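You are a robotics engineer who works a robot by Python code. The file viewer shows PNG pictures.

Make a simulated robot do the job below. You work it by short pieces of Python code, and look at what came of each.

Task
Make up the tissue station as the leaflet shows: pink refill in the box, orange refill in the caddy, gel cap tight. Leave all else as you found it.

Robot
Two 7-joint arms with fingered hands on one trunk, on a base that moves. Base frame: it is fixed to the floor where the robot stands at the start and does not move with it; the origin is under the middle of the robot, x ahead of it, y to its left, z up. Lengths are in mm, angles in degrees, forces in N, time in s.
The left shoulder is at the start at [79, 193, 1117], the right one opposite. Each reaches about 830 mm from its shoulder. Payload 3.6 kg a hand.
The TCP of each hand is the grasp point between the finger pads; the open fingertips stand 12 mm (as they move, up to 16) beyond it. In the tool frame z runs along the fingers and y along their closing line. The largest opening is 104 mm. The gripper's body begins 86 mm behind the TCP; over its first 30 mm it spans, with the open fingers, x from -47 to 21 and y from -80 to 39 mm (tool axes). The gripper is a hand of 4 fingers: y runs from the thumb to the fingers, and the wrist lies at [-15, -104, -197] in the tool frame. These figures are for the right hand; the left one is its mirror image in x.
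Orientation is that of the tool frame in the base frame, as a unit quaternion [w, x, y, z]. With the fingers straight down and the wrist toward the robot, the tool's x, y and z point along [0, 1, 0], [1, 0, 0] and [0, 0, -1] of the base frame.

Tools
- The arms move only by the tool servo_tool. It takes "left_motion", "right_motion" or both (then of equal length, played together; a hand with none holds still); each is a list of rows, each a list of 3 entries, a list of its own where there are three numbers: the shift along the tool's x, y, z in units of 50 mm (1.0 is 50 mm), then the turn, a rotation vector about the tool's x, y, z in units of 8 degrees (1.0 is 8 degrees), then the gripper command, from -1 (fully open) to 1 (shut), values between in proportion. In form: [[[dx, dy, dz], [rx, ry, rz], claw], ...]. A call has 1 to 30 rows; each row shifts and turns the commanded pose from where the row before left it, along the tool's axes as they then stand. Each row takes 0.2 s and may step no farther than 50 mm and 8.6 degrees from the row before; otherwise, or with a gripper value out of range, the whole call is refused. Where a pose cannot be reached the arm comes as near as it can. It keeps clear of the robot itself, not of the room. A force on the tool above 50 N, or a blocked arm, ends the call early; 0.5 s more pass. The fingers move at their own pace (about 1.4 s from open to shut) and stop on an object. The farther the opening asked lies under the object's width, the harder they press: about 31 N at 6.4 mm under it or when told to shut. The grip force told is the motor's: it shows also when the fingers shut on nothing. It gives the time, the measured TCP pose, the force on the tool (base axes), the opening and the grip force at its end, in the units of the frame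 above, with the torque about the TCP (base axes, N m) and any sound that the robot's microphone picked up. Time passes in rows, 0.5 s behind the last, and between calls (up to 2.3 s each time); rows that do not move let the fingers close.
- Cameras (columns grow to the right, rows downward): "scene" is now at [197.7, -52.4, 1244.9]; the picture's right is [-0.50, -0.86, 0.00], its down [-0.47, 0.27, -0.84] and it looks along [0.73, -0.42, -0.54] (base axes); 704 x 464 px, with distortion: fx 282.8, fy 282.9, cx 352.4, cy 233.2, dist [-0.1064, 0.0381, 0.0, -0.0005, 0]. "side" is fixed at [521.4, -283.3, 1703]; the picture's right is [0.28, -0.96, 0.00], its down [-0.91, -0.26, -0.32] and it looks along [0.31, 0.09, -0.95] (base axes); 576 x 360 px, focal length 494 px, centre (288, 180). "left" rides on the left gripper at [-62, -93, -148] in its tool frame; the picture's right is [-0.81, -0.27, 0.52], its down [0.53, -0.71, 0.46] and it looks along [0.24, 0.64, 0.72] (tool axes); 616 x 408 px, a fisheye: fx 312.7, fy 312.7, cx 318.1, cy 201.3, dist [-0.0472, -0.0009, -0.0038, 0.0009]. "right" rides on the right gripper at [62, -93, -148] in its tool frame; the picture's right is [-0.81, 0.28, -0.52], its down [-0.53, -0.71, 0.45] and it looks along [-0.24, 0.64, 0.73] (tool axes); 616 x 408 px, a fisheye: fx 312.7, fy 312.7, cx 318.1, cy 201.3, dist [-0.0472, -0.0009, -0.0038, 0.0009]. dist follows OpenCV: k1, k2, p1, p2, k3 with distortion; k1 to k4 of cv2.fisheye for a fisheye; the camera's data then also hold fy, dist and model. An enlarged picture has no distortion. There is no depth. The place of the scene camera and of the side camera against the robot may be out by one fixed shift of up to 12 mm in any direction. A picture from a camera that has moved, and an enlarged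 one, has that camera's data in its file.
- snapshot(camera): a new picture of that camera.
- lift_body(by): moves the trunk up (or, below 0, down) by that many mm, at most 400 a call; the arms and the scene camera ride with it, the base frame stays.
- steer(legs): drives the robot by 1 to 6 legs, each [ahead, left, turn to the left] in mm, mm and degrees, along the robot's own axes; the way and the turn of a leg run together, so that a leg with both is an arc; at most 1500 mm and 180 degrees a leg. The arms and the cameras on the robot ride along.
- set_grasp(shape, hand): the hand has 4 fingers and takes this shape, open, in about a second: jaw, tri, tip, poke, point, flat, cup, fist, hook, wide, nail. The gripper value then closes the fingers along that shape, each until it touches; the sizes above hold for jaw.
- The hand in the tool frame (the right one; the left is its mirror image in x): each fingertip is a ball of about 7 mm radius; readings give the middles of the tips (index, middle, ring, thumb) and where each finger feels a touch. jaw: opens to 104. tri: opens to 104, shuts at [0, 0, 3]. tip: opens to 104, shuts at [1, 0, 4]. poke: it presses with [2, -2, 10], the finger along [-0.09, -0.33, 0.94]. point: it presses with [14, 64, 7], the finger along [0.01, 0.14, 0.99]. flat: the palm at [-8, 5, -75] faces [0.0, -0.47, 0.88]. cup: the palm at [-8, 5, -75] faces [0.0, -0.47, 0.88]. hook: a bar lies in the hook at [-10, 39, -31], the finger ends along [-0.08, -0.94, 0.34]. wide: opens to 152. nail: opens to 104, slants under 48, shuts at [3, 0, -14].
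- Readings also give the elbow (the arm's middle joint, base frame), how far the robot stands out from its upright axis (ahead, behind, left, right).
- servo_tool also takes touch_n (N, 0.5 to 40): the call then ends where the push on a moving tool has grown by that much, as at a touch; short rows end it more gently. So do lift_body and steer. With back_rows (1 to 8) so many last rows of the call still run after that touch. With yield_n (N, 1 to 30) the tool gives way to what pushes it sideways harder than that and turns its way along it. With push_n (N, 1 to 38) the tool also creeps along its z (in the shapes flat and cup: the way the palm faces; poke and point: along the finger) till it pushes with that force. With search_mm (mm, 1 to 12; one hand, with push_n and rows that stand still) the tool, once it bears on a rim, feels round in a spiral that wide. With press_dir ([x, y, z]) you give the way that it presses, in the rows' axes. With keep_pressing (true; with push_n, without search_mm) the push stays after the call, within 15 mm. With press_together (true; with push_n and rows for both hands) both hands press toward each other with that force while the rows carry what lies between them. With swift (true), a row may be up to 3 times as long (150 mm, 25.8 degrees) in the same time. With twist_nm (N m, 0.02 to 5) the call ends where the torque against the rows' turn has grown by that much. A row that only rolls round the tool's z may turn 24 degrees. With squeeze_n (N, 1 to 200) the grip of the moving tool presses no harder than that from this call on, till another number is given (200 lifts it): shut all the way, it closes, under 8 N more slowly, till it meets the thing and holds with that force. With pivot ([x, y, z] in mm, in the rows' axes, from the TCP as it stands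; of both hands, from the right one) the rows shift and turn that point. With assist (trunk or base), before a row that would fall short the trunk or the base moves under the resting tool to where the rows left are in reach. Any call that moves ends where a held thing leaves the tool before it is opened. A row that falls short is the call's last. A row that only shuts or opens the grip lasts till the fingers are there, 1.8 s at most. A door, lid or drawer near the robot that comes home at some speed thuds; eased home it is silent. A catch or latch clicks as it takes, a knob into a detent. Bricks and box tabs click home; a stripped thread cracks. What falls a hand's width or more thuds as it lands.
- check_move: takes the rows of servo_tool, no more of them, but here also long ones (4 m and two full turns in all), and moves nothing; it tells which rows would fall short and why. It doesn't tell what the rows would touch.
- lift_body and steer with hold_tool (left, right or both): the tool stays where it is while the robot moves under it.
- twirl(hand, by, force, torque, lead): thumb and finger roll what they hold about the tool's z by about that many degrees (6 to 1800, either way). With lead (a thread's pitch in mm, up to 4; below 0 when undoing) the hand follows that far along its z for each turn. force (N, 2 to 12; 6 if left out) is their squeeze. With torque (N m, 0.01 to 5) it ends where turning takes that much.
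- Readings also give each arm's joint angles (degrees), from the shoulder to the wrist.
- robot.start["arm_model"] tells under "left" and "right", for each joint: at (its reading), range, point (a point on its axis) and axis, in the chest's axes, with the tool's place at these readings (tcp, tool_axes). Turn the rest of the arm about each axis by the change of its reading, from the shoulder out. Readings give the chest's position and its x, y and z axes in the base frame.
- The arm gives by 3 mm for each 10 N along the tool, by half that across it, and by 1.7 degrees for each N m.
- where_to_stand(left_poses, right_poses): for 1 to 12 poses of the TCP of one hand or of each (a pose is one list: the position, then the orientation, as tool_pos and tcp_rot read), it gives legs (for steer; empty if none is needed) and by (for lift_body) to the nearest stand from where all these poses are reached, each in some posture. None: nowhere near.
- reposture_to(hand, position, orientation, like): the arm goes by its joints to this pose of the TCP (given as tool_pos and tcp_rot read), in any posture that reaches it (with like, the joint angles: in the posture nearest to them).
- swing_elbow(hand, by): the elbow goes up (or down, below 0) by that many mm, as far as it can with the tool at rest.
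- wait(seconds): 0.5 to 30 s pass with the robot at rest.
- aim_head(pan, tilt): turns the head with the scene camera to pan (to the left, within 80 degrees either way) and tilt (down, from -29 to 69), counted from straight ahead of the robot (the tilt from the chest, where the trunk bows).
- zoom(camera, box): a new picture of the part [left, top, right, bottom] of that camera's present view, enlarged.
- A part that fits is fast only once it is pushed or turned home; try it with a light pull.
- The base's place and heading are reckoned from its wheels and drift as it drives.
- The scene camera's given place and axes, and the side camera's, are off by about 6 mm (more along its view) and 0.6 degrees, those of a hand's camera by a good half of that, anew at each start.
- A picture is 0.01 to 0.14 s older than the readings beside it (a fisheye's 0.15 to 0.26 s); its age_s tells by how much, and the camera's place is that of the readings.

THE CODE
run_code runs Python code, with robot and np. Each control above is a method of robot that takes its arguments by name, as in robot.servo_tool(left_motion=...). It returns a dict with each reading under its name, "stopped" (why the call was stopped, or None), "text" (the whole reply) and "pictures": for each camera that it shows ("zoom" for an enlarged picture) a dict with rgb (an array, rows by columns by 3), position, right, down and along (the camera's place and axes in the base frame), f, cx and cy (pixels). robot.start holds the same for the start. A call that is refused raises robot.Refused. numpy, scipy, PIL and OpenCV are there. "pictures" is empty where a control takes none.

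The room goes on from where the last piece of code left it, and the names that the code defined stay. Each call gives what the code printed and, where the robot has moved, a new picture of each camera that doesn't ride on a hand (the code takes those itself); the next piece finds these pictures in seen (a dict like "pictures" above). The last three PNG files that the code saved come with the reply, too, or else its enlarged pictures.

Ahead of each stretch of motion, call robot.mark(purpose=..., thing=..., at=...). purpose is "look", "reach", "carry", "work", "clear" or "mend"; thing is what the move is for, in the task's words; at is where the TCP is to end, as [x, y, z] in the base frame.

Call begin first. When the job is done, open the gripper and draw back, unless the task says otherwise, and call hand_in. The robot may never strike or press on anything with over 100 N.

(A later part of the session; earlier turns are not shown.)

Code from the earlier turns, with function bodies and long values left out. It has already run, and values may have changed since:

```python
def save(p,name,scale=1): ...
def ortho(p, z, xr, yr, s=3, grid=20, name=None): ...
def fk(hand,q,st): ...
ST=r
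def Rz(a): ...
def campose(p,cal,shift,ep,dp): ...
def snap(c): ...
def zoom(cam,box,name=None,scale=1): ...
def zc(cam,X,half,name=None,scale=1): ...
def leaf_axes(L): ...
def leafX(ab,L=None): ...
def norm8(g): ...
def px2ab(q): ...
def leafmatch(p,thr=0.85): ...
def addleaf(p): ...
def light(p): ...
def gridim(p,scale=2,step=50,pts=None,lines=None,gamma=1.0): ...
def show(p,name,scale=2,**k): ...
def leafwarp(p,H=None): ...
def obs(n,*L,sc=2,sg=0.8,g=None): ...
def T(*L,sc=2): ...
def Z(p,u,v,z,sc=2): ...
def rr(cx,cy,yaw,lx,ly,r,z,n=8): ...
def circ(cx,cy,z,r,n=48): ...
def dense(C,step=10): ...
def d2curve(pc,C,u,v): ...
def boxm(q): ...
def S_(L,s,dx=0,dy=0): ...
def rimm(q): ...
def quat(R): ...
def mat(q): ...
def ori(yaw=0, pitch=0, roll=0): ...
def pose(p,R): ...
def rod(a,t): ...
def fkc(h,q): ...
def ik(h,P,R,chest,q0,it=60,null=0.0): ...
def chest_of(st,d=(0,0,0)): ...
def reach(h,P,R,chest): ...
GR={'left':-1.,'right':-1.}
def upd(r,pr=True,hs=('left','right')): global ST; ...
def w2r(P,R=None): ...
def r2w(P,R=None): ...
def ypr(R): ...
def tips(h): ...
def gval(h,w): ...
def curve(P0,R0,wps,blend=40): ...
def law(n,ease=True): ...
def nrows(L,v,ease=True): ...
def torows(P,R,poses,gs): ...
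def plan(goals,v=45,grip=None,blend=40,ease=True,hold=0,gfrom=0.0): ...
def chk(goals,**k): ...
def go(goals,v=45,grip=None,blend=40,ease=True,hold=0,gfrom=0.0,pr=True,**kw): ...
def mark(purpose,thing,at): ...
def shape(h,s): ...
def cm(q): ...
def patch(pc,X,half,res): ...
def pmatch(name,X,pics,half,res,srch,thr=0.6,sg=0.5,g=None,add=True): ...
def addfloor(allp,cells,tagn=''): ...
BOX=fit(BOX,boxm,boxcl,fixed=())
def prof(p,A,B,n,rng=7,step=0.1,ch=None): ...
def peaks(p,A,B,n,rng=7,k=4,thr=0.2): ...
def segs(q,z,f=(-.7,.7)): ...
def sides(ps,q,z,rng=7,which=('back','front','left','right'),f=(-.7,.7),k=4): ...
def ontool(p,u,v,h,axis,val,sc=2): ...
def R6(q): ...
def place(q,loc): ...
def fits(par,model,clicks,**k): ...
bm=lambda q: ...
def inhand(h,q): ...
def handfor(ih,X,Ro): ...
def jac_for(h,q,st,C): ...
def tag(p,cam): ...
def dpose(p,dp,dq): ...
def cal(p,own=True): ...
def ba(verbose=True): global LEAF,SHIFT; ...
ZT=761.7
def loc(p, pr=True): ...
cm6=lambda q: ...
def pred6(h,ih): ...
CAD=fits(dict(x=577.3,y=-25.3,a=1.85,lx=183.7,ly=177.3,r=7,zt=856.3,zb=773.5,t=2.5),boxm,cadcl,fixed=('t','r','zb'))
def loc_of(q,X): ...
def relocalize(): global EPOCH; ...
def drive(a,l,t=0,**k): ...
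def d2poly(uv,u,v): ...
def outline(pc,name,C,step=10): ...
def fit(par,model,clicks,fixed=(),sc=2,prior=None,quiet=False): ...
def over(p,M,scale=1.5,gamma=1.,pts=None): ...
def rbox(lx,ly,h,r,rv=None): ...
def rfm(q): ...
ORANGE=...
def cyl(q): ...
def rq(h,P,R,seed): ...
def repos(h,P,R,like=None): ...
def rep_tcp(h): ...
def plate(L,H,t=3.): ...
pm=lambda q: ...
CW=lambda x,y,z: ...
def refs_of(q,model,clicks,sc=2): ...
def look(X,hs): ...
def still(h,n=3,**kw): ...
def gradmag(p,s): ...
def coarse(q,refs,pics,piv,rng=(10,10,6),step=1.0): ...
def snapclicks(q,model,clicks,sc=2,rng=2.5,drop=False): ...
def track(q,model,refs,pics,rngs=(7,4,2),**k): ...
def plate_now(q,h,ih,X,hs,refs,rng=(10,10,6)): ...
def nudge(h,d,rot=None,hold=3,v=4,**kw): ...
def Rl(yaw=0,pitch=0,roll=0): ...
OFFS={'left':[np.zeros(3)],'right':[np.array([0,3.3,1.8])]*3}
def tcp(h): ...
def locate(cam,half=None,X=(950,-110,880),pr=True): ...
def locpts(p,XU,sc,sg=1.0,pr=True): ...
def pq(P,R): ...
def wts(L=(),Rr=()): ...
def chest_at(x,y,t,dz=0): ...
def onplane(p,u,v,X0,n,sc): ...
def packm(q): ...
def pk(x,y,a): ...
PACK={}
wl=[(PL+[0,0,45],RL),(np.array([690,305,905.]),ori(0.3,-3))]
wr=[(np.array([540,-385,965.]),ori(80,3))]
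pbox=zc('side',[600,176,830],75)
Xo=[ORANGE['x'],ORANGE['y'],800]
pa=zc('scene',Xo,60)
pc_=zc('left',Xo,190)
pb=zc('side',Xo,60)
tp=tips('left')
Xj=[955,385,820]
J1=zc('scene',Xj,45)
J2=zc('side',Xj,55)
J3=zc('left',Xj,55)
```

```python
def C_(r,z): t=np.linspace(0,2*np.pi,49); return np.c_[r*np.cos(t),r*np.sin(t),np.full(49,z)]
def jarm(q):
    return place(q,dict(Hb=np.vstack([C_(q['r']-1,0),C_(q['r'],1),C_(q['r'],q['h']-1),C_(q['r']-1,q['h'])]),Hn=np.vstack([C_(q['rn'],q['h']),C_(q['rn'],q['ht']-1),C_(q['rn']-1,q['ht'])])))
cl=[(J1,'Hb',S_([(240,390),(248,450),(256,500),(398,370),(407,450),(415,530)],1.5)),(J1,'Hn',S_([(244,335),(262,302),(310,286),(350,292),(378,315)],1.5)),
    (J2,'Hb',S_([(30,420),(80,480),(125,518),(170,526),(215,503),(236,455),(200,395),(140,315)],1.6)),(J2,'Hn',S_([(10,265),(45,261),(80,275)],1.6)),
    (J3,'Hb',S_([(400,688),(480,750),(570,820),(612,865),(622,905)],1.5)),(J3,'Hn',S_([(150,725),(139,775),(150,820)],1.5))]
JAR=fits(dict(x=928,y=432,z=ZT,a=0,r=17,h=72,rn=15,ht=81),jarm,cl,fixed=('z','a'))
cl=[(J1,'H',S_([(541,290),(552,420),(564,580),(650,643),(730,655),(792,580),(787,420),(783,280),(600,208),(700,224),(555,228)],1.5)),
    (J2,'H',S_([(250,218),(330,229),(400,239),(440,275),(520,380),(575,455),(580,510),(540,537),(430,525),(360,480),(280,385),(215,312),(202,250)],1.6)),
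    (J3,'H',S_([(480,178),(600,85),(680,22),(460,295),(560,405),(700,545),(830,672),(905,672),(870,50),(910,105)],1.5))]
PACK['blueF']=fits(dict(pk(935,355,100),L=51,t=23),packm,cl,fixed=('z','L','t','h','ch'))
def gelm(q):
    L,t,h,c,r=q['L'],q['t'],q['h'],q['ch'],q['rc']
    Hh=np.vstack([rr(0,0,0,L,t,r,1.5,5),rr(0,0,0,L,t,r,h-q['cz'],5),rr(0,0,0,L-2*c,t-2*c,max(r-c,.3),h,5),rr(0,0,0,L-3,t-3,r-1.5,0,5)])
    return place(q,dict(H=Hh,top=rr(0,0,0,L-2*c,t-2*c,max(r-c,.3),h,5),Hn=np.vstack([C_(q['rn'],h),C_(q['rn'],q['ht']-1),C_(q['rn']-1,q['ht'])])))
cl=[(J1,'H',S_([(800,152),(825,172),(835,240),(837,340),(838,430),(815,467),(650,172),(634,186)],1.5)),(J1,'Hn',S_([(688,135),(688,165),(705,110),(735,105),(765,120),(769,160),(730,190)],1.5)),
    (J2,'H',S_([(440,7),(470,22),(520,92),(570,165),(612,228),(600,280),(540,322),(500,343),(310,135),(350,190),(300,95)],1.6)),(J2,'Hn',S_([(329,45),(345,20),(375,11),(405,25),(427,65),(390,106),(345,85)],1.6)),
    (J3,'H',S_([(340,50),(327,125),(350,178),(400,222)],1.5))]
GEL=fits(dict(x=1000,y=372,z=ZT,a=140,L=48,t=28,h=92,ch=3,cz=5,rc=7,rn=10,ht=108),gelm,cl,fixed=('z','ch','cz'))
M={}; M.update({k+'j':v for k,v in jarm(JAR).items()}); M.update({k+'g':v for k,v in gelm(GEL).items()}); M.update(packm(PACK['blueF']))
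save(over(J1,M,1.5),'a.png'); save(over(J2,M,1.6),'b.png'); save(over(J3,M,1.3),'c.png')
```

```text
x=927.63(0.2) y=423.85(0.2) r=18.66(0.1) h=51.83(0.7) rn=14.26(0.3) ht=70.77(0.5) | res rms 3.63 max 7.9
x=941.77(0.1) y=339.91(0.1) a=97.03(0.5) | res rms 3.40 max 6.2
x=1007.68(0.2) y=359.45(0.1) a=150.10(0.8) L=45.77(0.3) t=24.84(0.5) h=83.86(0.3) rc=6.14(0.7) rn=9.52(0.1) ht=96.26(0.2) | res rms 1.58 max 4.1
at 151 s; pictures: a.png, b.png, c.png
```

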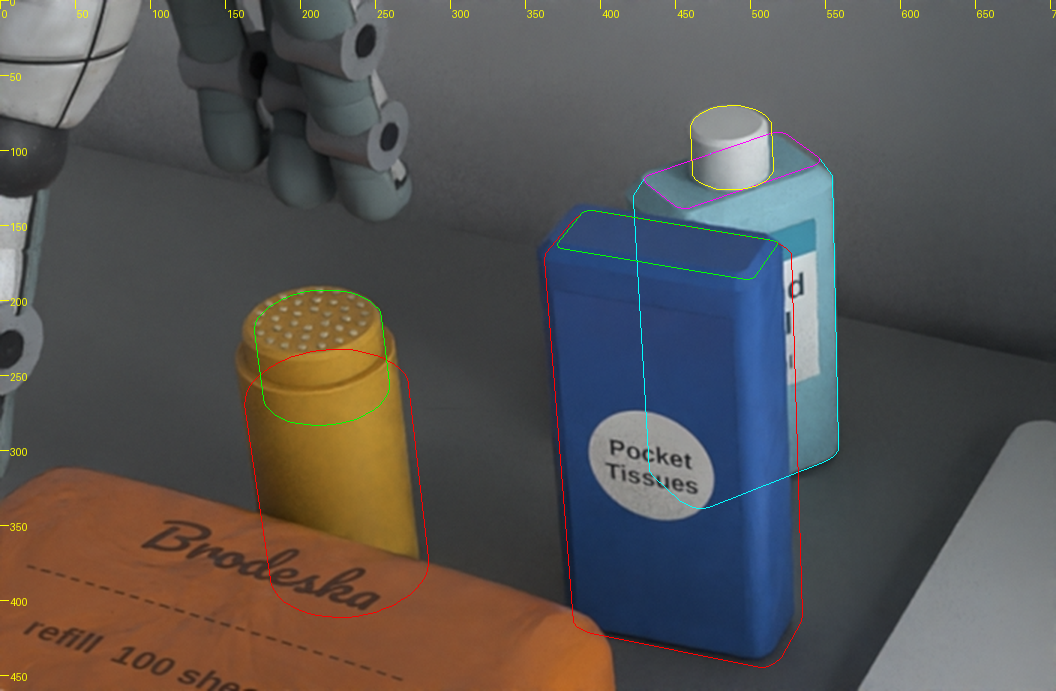

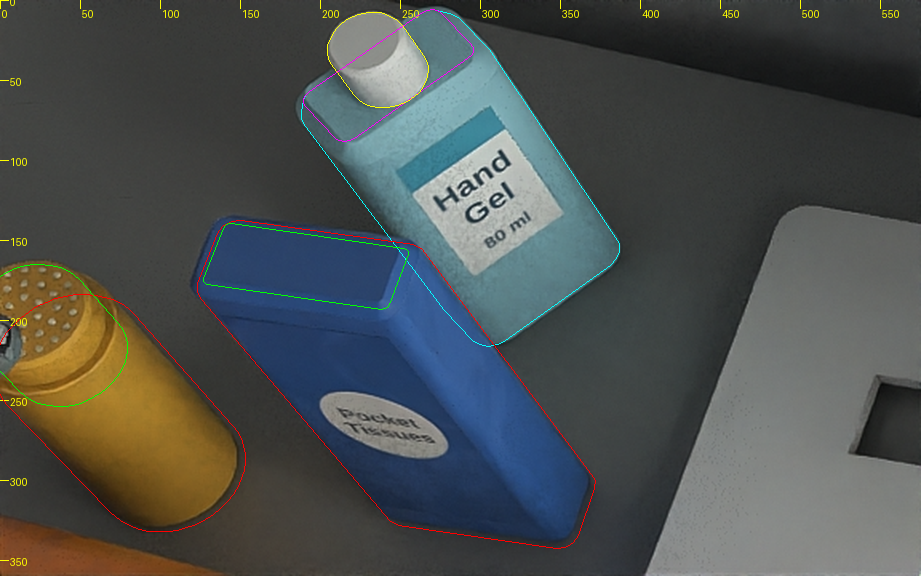

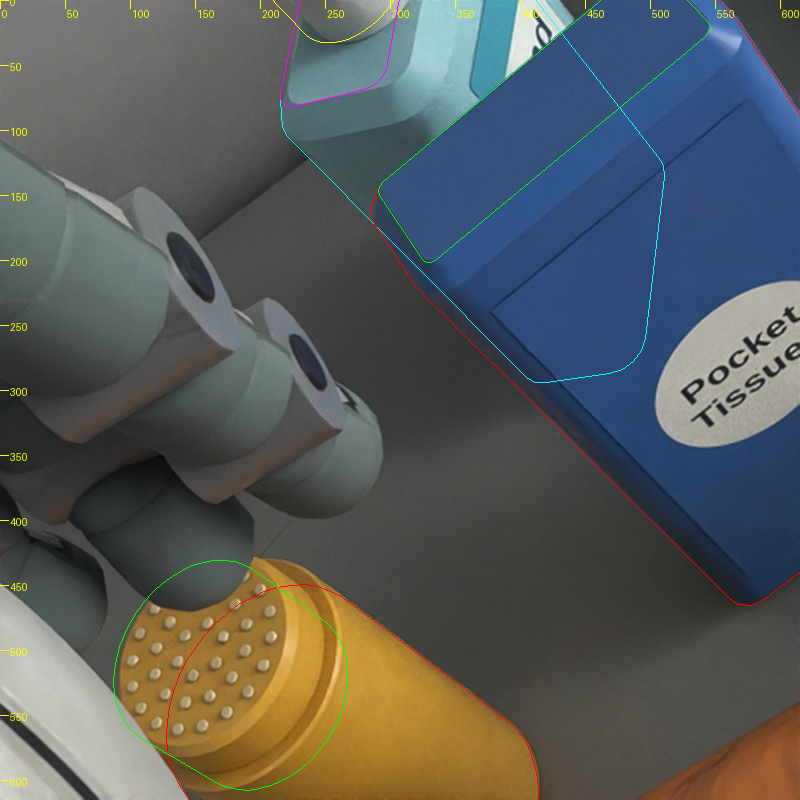

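```python
def jarm(q):
    return place(q,dict(Hb=np.vstack([C_(q['r']-1,0),C_(q['r'],1),C_(q['r'],q['h']-1),C_(q['r']-1,q['h'])]),Hn=np.vstack([C_(q['rn'],q['h']),C_(q['rn'],q['ht']-1),C_(q['rn']-1,q['ht'])]),sh=C_(q['r']-.5,q['h']-.5)))
cl=[(J1,'Hb',S_([(240,390),(248,450),(256,500),(398,370),(407,450),(415,530),(236,358),(394,338)],1.5)),(J1,'Hn',S_([(244,335),(262,302),(310,286),(350,292),(378,315),(300,386),(345,378)],1.5)),
    (J2,'Hb',S_([(30,420),(80,480),(125,518),(170,526),(215,503),(236,455),(200,395),(140,315),(105,285)],1.6)),(J2,'Hn',S_([(10,265),(45,261),(80,275),(103,330),(70,375)],1.6))]
JAR=fits(dict(x=928,y=427,z=ZT,a=0,r=17.5,h=62,rn=15,ht=71),jarm,cl,fixed=('z','a'))
cl=[(J1,'H',S_([(541,290),(552,420),(564,580),(650,643),(730,655),(792,580),(787,420),(783,280),(600,208),(700,224),(555,228)],1.5)),
    (J2,'H',S_([(250,218),(330,229),(400,239),(440,275),(520,380),(575,455),(580,510),(540,537),(430,525),(360,480),(280,385),(215,312),(202,250)],1.6))]
PACK['blueF']=fits(PACK['blueF'],packm,cl,fixed=('z','L','t','h','ch'))
cl=[(J1,'H',S_([(800,152),(825,172),(835,240),(837,340),(838,430),(815,467),(650,172),(634,186)],1.5)),(J1,'Hn',S_([(688,135),(688,165),(705,110),(735,105),(765,120),(769,160),(730,190)],1.5)),
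    (J2,'H',S_([(440,7),(470,22),(520,92),(570,165),(612,228),(600,280),(540,322),(500,343),(310,135),(350,190),(300,95)],1.6)),(J2,'Hn',S_([(329,45),(345,20),(375,11),(405,25),(427,65),(390,106),(345,85)],1.6))]
GEL=fits(GEL,gelm,cl,fixed=('z','ch','cz'))
M={}; M.update({k+'j':v for k,v in jarm(JAR).items()}); M.update({k+'g':v for k,v in gelm(GEL).items()}); M.update(packm(PACK['blueF']))
def shiftm(q): return {k:v-[q['x'],q['y'],q['z']] for k,v in M.items()}
cl=[(J3,'Hbj',S_([(400,688),(480,750),(570,820),(612,865),(622,905),(330,648)],1.5)),(J3,'Hnj',S_([(150,725),(139,775),(150,820)],1.5)),
    (J3,'H',S_([(480,178),(600,85),(680,22),(460,295),(560,405),(700,545),(830,672),(905,672),(870,50),(910,105)],1.5)),(J3,'Hg',S_([(340,50),(327,125),(350,178),(400,222)],1.5))]
dl=fits(dict(x=0,y=0,z=0),shiftm,cl)
save(over(J1,M,1.5),'a.png'); save(over(J2,M,1.6),'b.png'); save(over(J3,shiftm(dl),1.3),'c.png')
```

```text
x=927.95(0.2) y=425.70(0.1) r=18.02(0.1) h=62.44(0.3) rn=15.60(0.1) ht=69.96(0.3) | res rms 1.49 max 6.6
x=943.08(0.1) y=342.43(0.1) a=96.80(0.5) | res rms 1.14 max 3.5
x=1008.96(0.2) y=360.91(0.2) a=150.57(0.9) L=45.73(0.3) t=29.61(0.7) h=82.14(0.3) rc=7.29(0.6) rn=9.38(0.1) ht=95.04(0.3) | res rms 0.58 max 1.2
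x=0.28(0.2) y=2.61(0.1) z=1.27(0.2) | res rms 1.51 max 4.5
at 151 s; pictures: a.png, b.png, c.png
```

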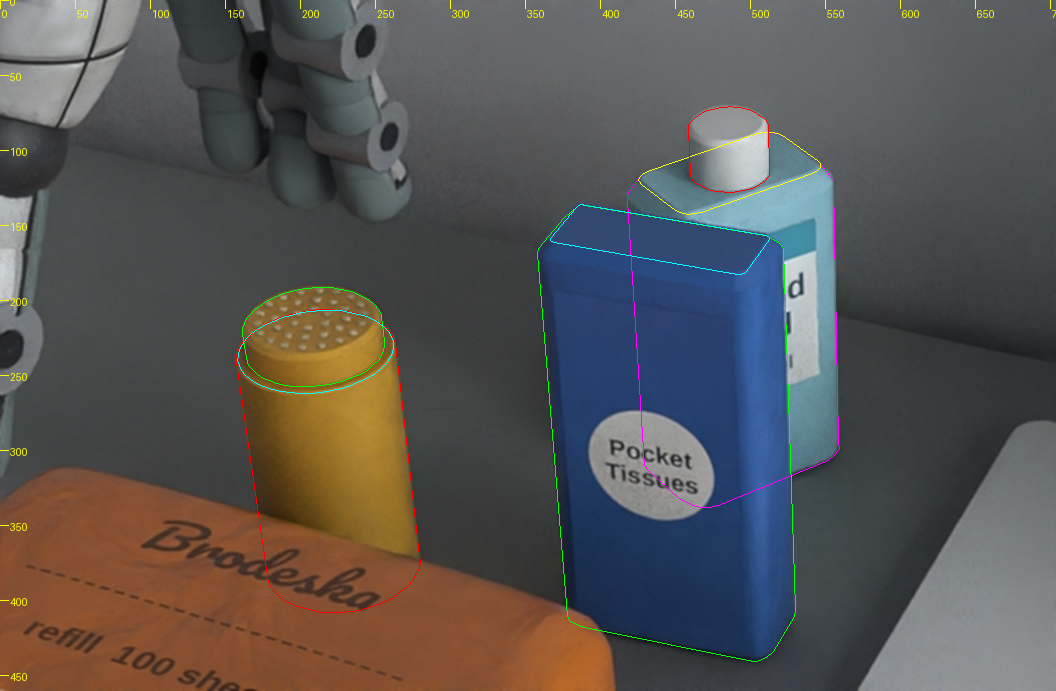

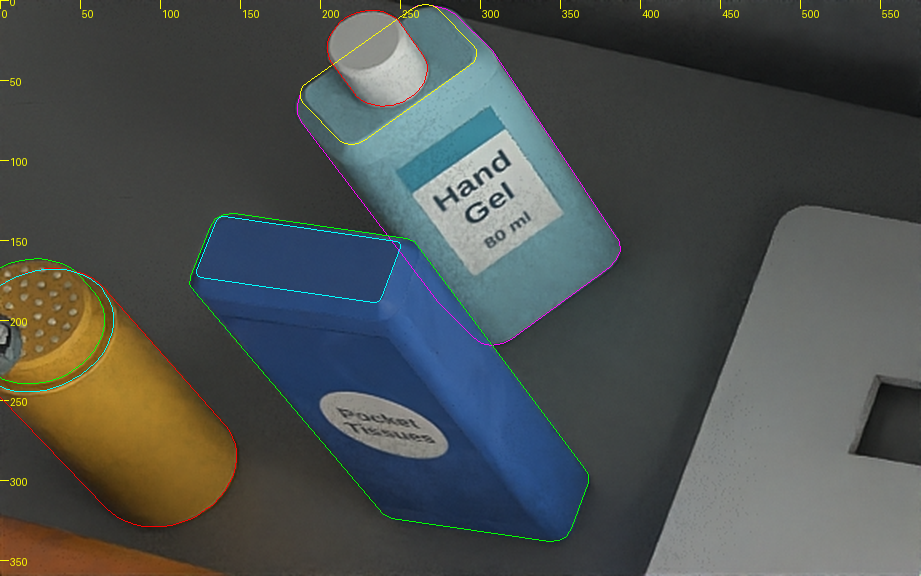

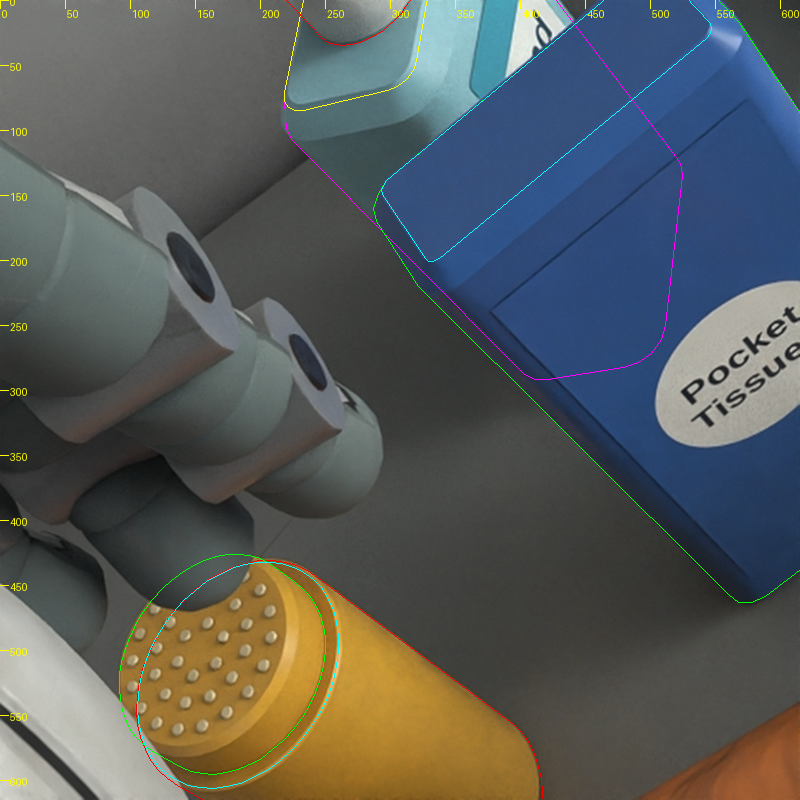

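```python
OFFS['left']=[np.array([0.2,2.6,1.0])]
G=np.array([ORANGE['x']+0.3,ORANGE['y']-0.5,804.5]); Rg=ori(0.3,-1)
mark('reach','orange refill',G.tolist())
shape('left','tri')
w=[(G+[0,0,40],Rg),(G+[0,0,27],Rg)]
r=go({'left':w},v=25,blend=8)
r=go({'left':[(G,Rg)]},v=12,touch_n=4)
print(ST['left_fingertips']); tp=tips('left'); print(tp)
pa=zc('scene',Xo,60); pc_=zc('left',G+[30,0,0],150)
save(over(pa,rfm(ORANGE),1.4,gamma=0.8,pts=tp),'a.png'); save(over(pc_,rfm(ORANGE),1.2,gamma=0.8,pts=tp),'b.png')
```

```text
tri 96.3 [[-9.3, 57.3, 3.3], [9.2, 59.8, 4.1], [26.0, -8.0, -52.5], [-0.4, -59.2, 0.9]] None
  > left joints allow a turn about the tool's z of: [50.0, -110.0]
left P [839.1 394.3 832.5] ypr [0.21, -0.97, -0.32] F [0.5, 0.2, -0.4] M [-0.01, 0.01, -0.01] w 96.3 g 0.0 q [72, 42, -14, 74, 44, -74, 0] el [458, 386, 952]
  > left joints allow a turn about the tool's z of: [50.0, -110.0]
left P [838.8 393.2 803.9] ypr [0.21, -0.65, 0.33] F [0.6, 0.3, 0.0] M [0.0, 0.01, -0.02] w 96.3 g 0.0 q [70, 40, -14, 73, 42, -70, -1] el [452, 384, 944]
[[-9.3, 57.3, 3.3], [9.2, 59.8, 4.1], [25.0, -7.0, -54.8], [-0.4, -59.2, 0.9]]
[[896.1 384.2 799.9]
 [898.5 402.7 799.2]
 [832.3 417.9 858.9]
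 [779.6 392.6 803.7]]
at 157 s; pictures: scene, side, a.png, b.png
```

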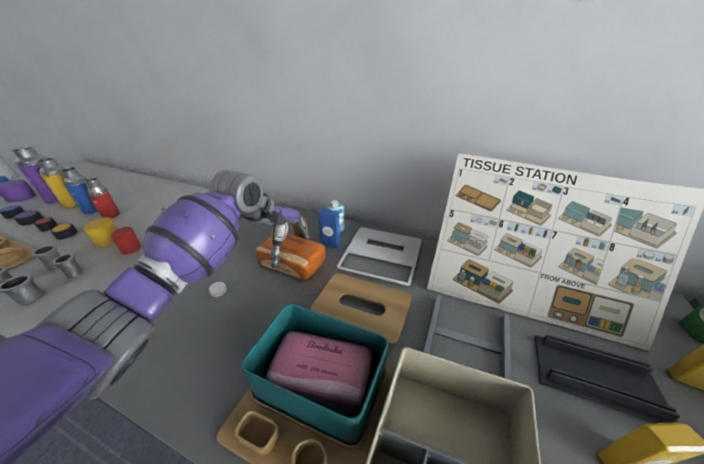

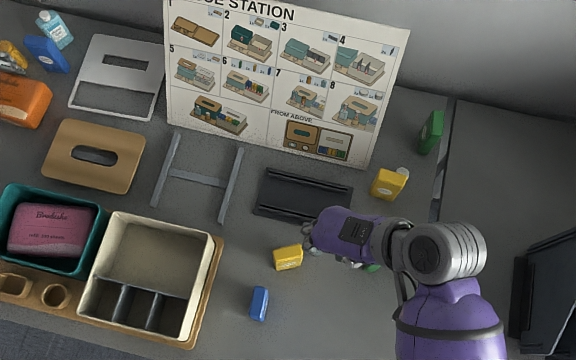

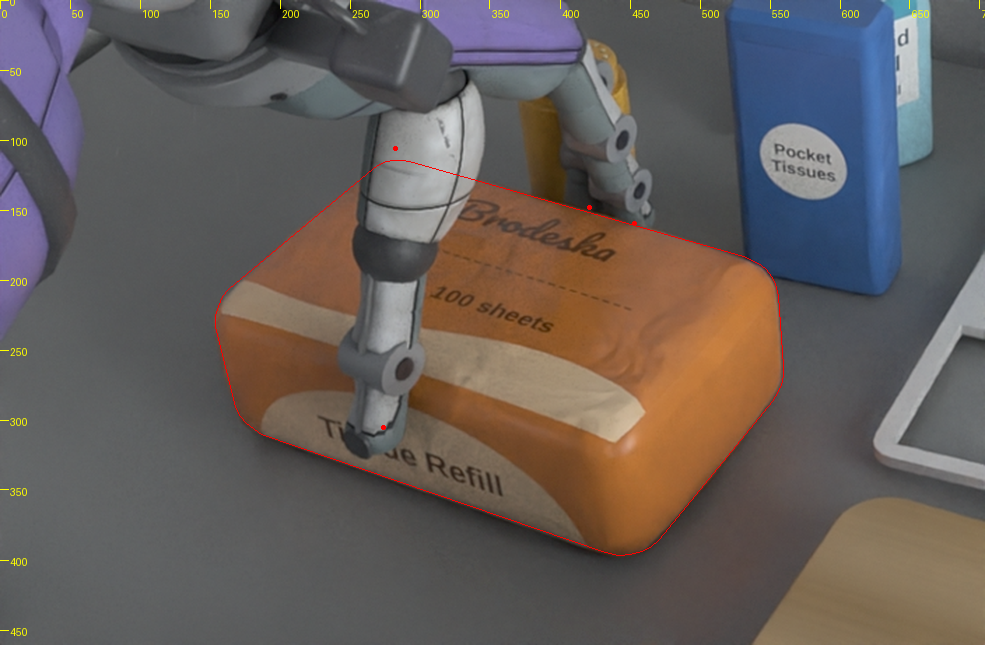

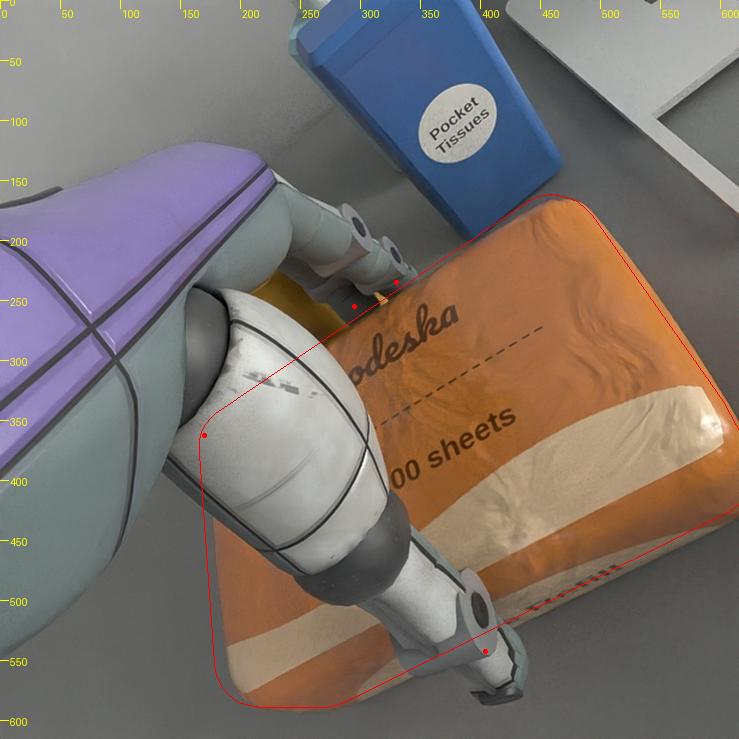

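```python
r=robot.servo_tool(left_motion=[[[0,0,0],[0,0,0],1]],squeeze_n=14); GR['left']=1; upd(r,True,['left'])
for i in range(5):
    if ST['left_grasp_force']>11: break
    r=robot.wait(seconds=0.6); upd(r,False); print(ST['t'],ST['left_width'],ST['left_grasp_force'],ST['left_fingertips'])
print(ST['left_fingertips']); tp=tips('left'); print(tp)
pa=zc('scene',Xo,60); pc_=zc('left',G+[0,0,0],170)
save(over(pa,rfm(ORANGE),1.4,gamma=0.8,pts=tp),'a.png'); save(over(pc_,rfm(ORANGE),1.2,gamma=0.8,pts=tp),'b.png')
P,R=tcp('left'); Hc=CW(33.3,-0.8,915); Rc=ori(2.1,-1); print(Hc)
w=[(P+[-10,0,100],R),(np.array([740,250,935.]),Rc),(np.array([640,60,930.]),Rc),(Hc,Rc),(Hc-[0,0,50],Rc)]
chk({'left':w})
```

```text
> left joints allow a turn about the tool's z of: [50.0, -110.0]
left P [838.8 393.3 803.8] ypr [0.21, -0.73, 0.41] F [0.2, -0.6, 0.1] M [-0.02, 0.0, 0.0] w 88.3 g 0.1 q [70, 40, -14, 73, 42, -70, -1] el [452, 384, 944]
    left_mean force [0.11, -0.03, 0.24]
160.4 86.5 0.0 [[-9.5, 50.1, 3.2], [8.8, 49.4, 3.4], [25.0, -7.0, -54.8], [-0.5, -57.2, 1.6]]
161.0 87.8 9.8 [[-9.5, 50.1, 3.2], [9.4, 47.4, 4.2], [25.0, -7.0, -54.8], [-0.5, -57.9, 2.3]]
161.6 86.3 14.1 [[-8.3, 48.1, 3.6], [9.4, 47.4, 4.2], [24.2, -7.3, -61.2], [-1.1, -50.8, 2.5]]
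[[-8.3, 48.1, 3.6], [9.4, 47.4, 4.2], [24.2, -7.3, -61.2], [-1.1, -50.8, 2.5]]
[[886.8 385.1 800.1]
 [886.  402.8 799.6]
 [832.  417.1 865.7]
 [787.9 392.  802.4]]
[610.4 -24.8 915. ]
16 rows: every row is in reach
left fingertips at the last pose, as now bent (base frame): [[657.0, -34.0, 860.0], [657.0, -17.0, 860.0], [603.0, -3.0, 926.0], [558.0, -30.0, 863.0]]
at 162 s; pictures: scene, side, a.png, b.png
```

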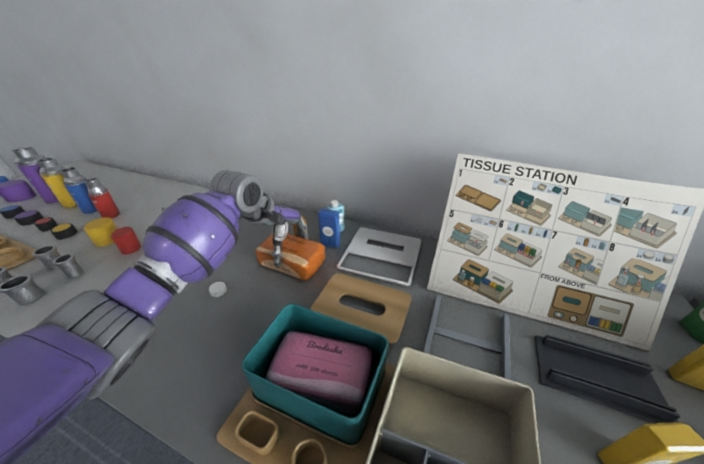

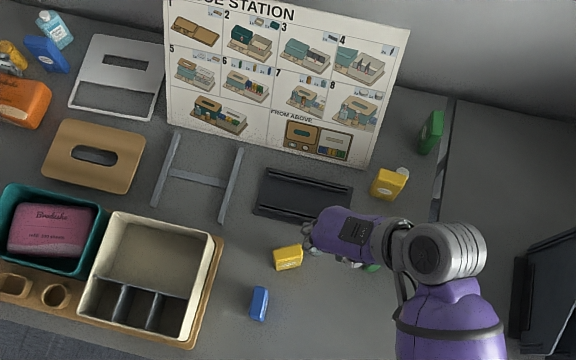

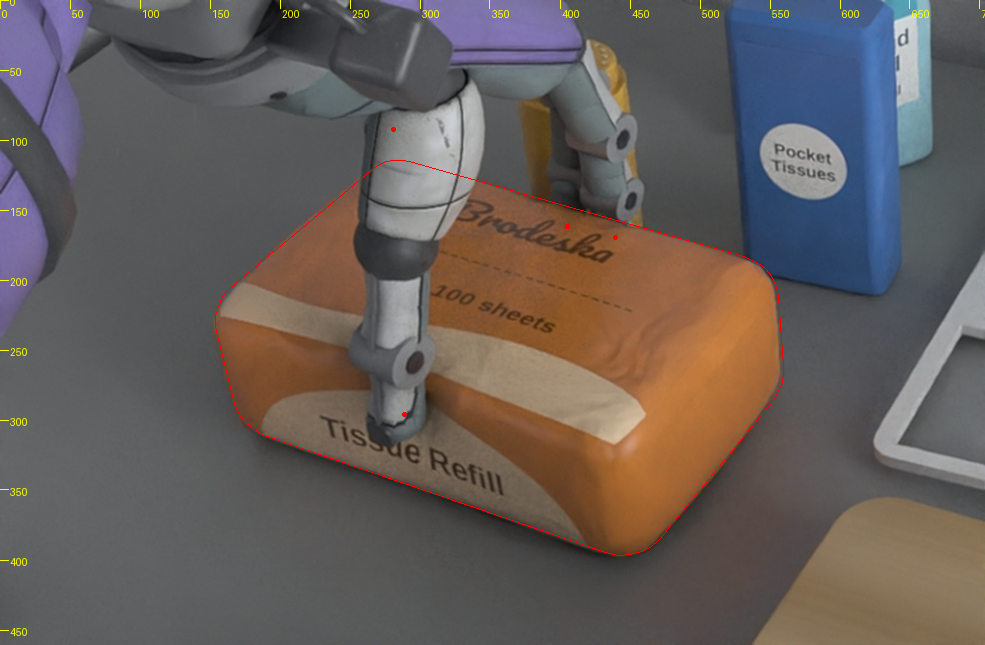

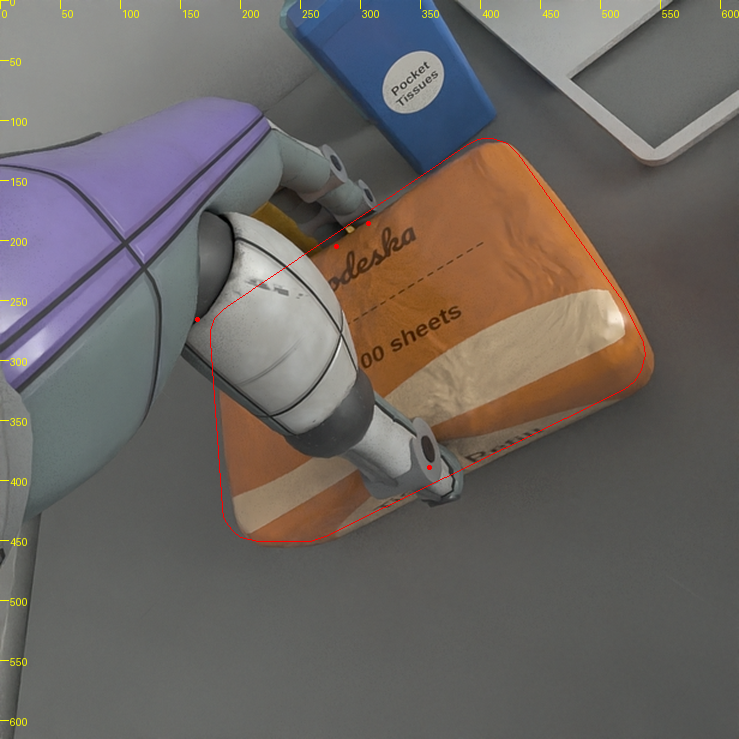

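```python
def simpath(h,w,q0=None,start=None,chest=None,n=14,blend=40,pr=True):
    P0,R0=start or tcp(h); f,L=curve(P0,R0,w,blend); q=np.array(ST[h+'_joint angles'] if q0 is None else q0,float); ch=chest or chest_of(ST); out=[]
    for i,t in enumerate(np.linspace(0,1,4*n+1)):
        P_,R_=f(t*L); q,ok,pts=ik(h,P_,R_,ch,q,30,0.0); out.append((q,ok,pts))
        if pr and i%4==0: print(np.round(P_).astype(int),ok,'q',np.round(q).astype(int).tolist(),'el',np.round(pts[3]).astype(int).tolist(),'wr',np.round(pts[5]).astype(int).tolist())
    return out
o=simpath('left',w,n=10)
```

```text
[839 393 804] True q [70, 40, -14, 72, 43, -70, -1] el [454, 381, 944] wr [737, 407, 1003]
[832 393 867] True q [74, 43, -13, 78, 44, -78, 1] el [459, 392, 964] wr [730, 407, 1065]
[815 371 908] True q [75, 44, -13, 87, 45, -86, 7] el [458, 398, 970] wr [713, 384, 1106]
[783 320 920] True q [72, 44, -13, 101, 43, -93, 18] el [449, 397, 959] wr [681, 332, 1119]
[751 267 931] True q [70, 42, -15, 113, 41, -101, 27] el [451, 388, 949] wr [649, 279, 1130]
[720 213 934] True q [71, 38, -19, 122, 38, -108, 36] el [461, 369, 939] wr [619, 224, 1133]
[691 157 933] True q [74, 34, -27, 129, 36, -114, 46] el [477, 350, 936] wr [590, 169, 1132]
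[662 102 931] True q [86, 36, -46, 134, 41, -114, 66] el [506, 352, 976] wr [560, 113, 1130]
[635  45 927] True q [99, 32, -65, 135, 45, -114, 84] el [543, 325, 1018] wr [534, 57, 1126]
[615 -12 916] True q [106, 22, -76, 132, 47, -114, 97] el [572, 274, 1042] wr [514, 0, 1115]
[610 -25 865] True q [102, 20, -84, 130, 39, -110, 99] el [566, 266, 1016] wr [509, -14, 1064]
at 162 s; pictures: none, as the robot has not moved
```

```python
P,R=tcp('left'); Hc=CW(34.5,-0.8,913)
mark('carry','orange refill',(Hc-[0,0,48]).tolist())
w=[(P+[-8,0,105],R),(np.array([740,250,932.]),Rc),(np.array([640,60,925.]),Rc),(Hc,Rc)]
r=go({'left':w},v=36,hold=1)
print(ST['left_fingertips']); tp=tips('left'); P,R=tcp('left')
Xc=CW(33,0,880)
pa=zc('scene',Xc,120); pb=zc('side',Xc,80); pd=zc('right',Xc,100)
q=dict(ORANGE,x=P[0]-1.5,y=P[1],z=P[2]-43,a=2.1)
M=dict(rfm(q)); M.update(boxm(CAD))
save(over(pa,M,1.3,gamma=0.8,pts=tp),'a.png'); save(over(pb,M,1.4,gamma=0.7,pts=tp),'b.png'); save(over(pd,M,1.2,gamma=0.8,pts=tp),'c.png')
```

```text
> left joints allow a turn about the tool's z of: [260.0, -70.0]
left P [613.1 -26.2 912. ] ypr [2.32, -1.13, 0.18] F [-0.2, 0.3, -1.0] M [-0.04, 0.03, 0.01] w 86.6 g 13.6 q [108, 19, -80, 131, 47, -113, 100] el [576, 259, 1049]
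[[-8.3, 48.1, 3.6], [9.4, 47.4, 4.2], [24.7, -4.7, -66.0], [0.0, -51.3, 4.3]]
at 166 s; pictures: scene, side, a.png, b.png, c.png
```

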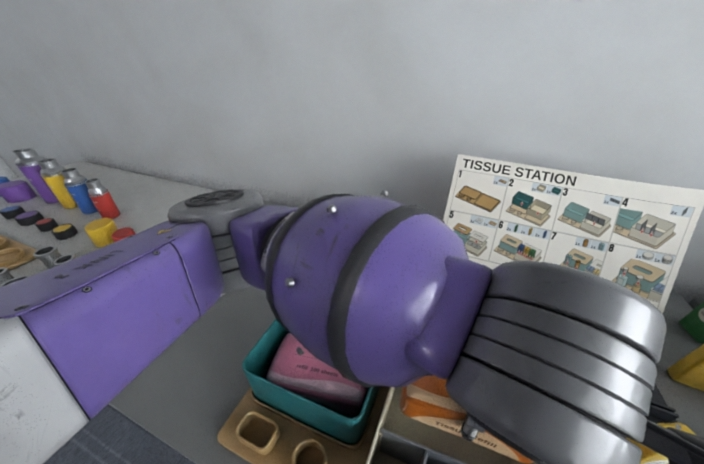

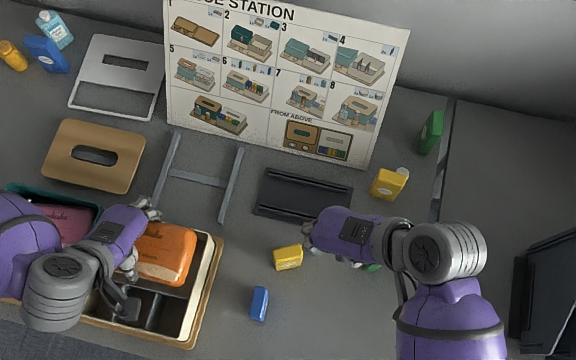

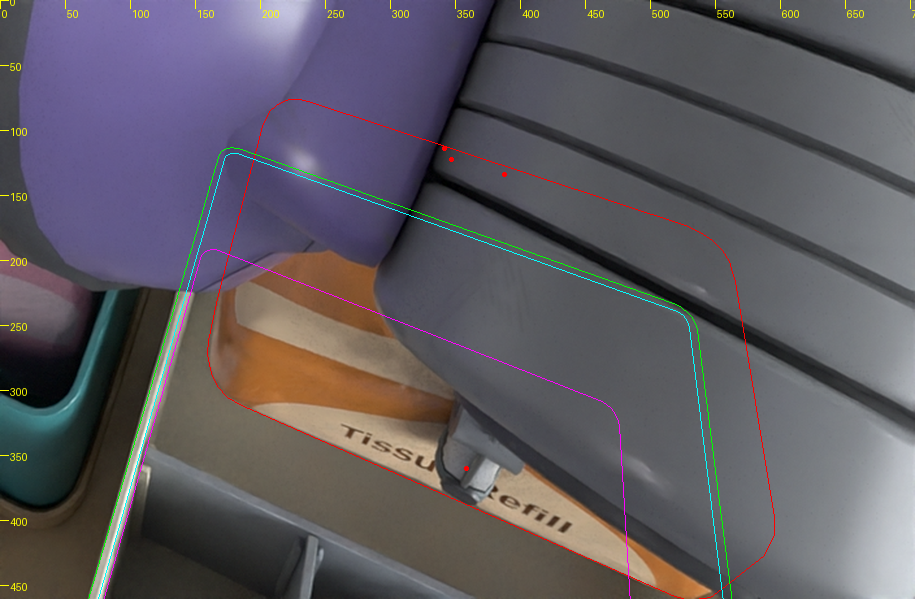

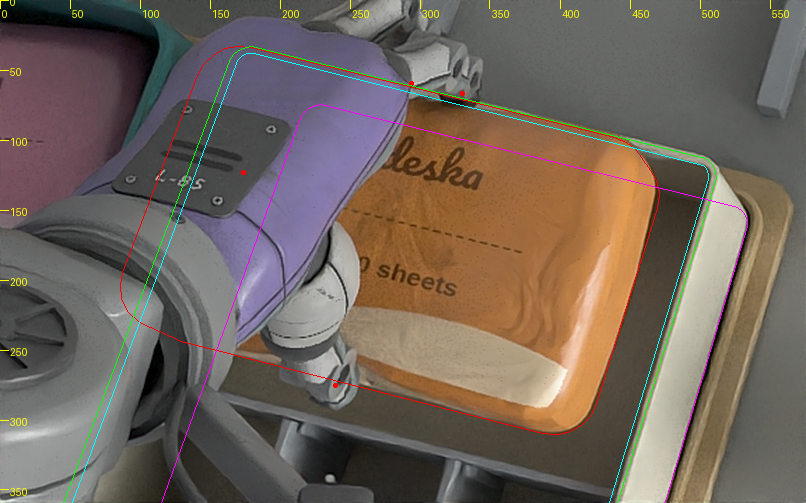

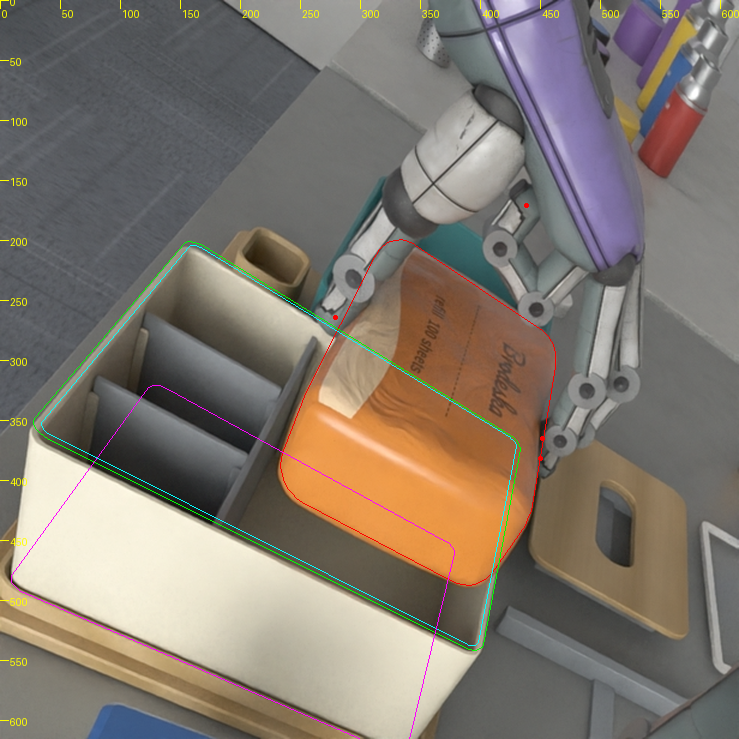

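```python
P,R=tcp('left')
E=np.array([610.5,-25.3,864.]); Re=ori(2.1,3)
r=go({'left':[(np.array([611.8,-25.3,900.]),R),(E,Re)]},v=10,blend=5,touch_n=3,hold=1)
tp=tips('left'); print(tp)
pb=zc('side',Xc,80); pd=zc('right',Xc-[0,0,20],80)
save(over(pb,{},1.4,gamma=0.7,pts=tp),'b.png'); save(over(pd,{},1.3,gamma=0.8,pts=tp),'c.png')
```

```text
> left joints allow a turn about the tool's z of: [270.0, -60.0]
left P [609.5 -25.8 864.3] ypr [2.25, 3.07, -0.38] F [0.7, -0.2, -0.5] M [0.02, -0.01, 0.01] w 86.6 g 13.9 q [114, 19, -97, 132, 41, -104, 112] el [580, 261, 1070]
[[658.  -32.2 863.3]
 [656.6 -14.5 862.6]
 [600.3  -1.  929.8]
 [558.5 -27.8 857.3]]
at 168 s; pictures: scene, side, b.png, c.png
```

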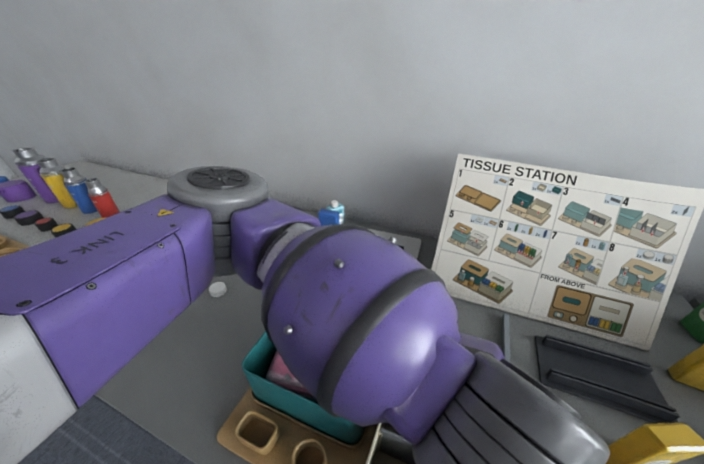

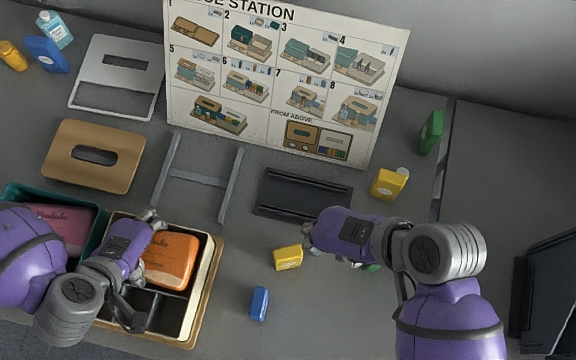

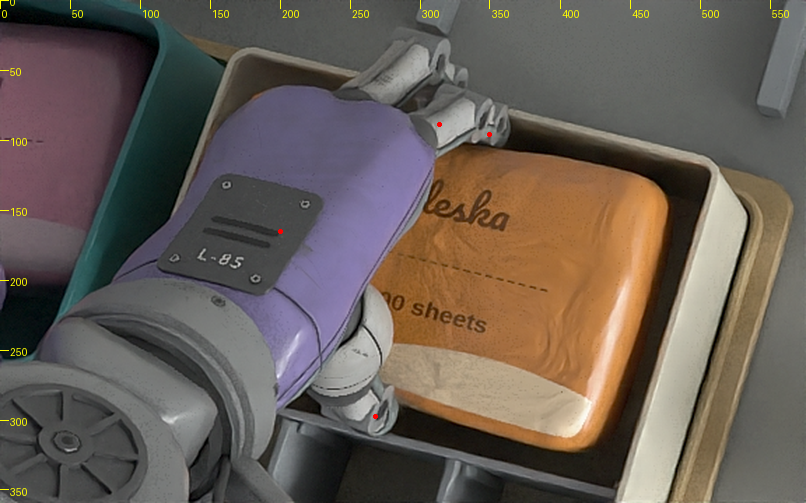

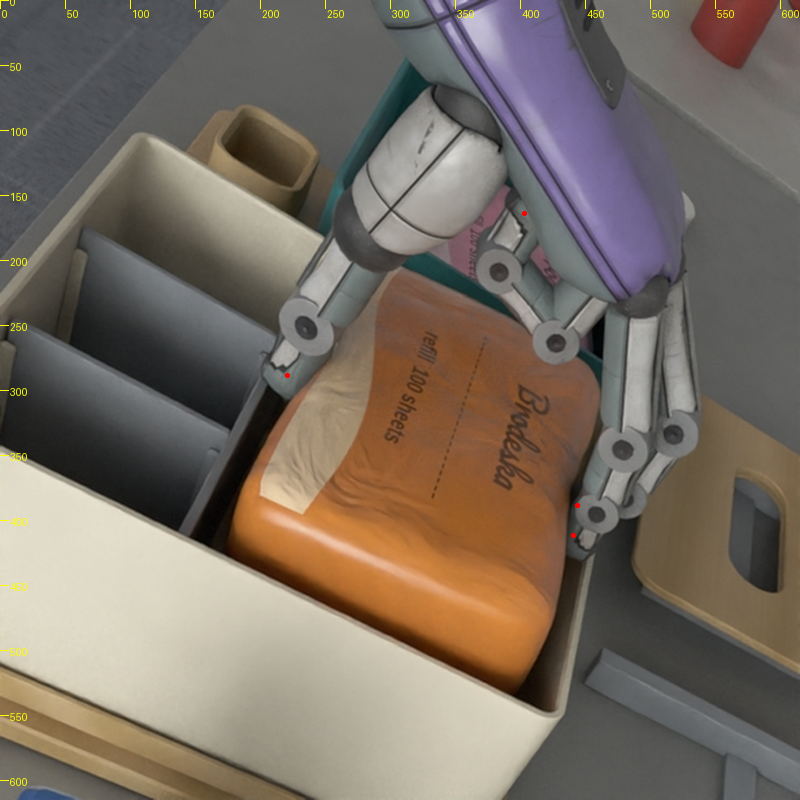

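```python
g=gval('left',97)
mark('clear','orange refill',[612,-20,910])
r=robot.servo_tool(left_motion=[[[0,0,0],[0,0,0],g],[[0,0,0],[0,0,0],g]]); GR['left']=g; upd(r,True,['left']); print(ST['left_fingertips'])
tp=tips('left')
pb=zc('side',Xc,80); pd=zc('right',Xc-[0,0,20],80); pl=zc('right',[772,192,785],45)
save(over(pb,{},1.4,gamma=0.7,pts=tp),'a.png'); save(over(pd,{},1.3,gamma=0.8,pts=tp),'b.png'); show(pl,'c.png',1.4,gamma=0.8)
```

```text
> left joints allow a turn about the tool's z of: [270.0, -60.0]
left P [609.7 -25.4 866.2] ypr [2.25, 3.07, -0.38] F [0.2, 0.3, 0.0] M [0.03, 0.01, -0.01] w 97.3 g 0.0 q [114, 19, -97, 132, 41, -104, 112] el [580, 261, 1070]
    left_mean force [0.09, -0.2, -0.63]
[[-9.6, 54.5, 3.9], [8.4, 55.9, 3.7], [25.2, -6.5, -54.6], [0.1, -56.7, 1.7]]
at 169 s; pictures: scene, side, a.png, b.png, c.png
```

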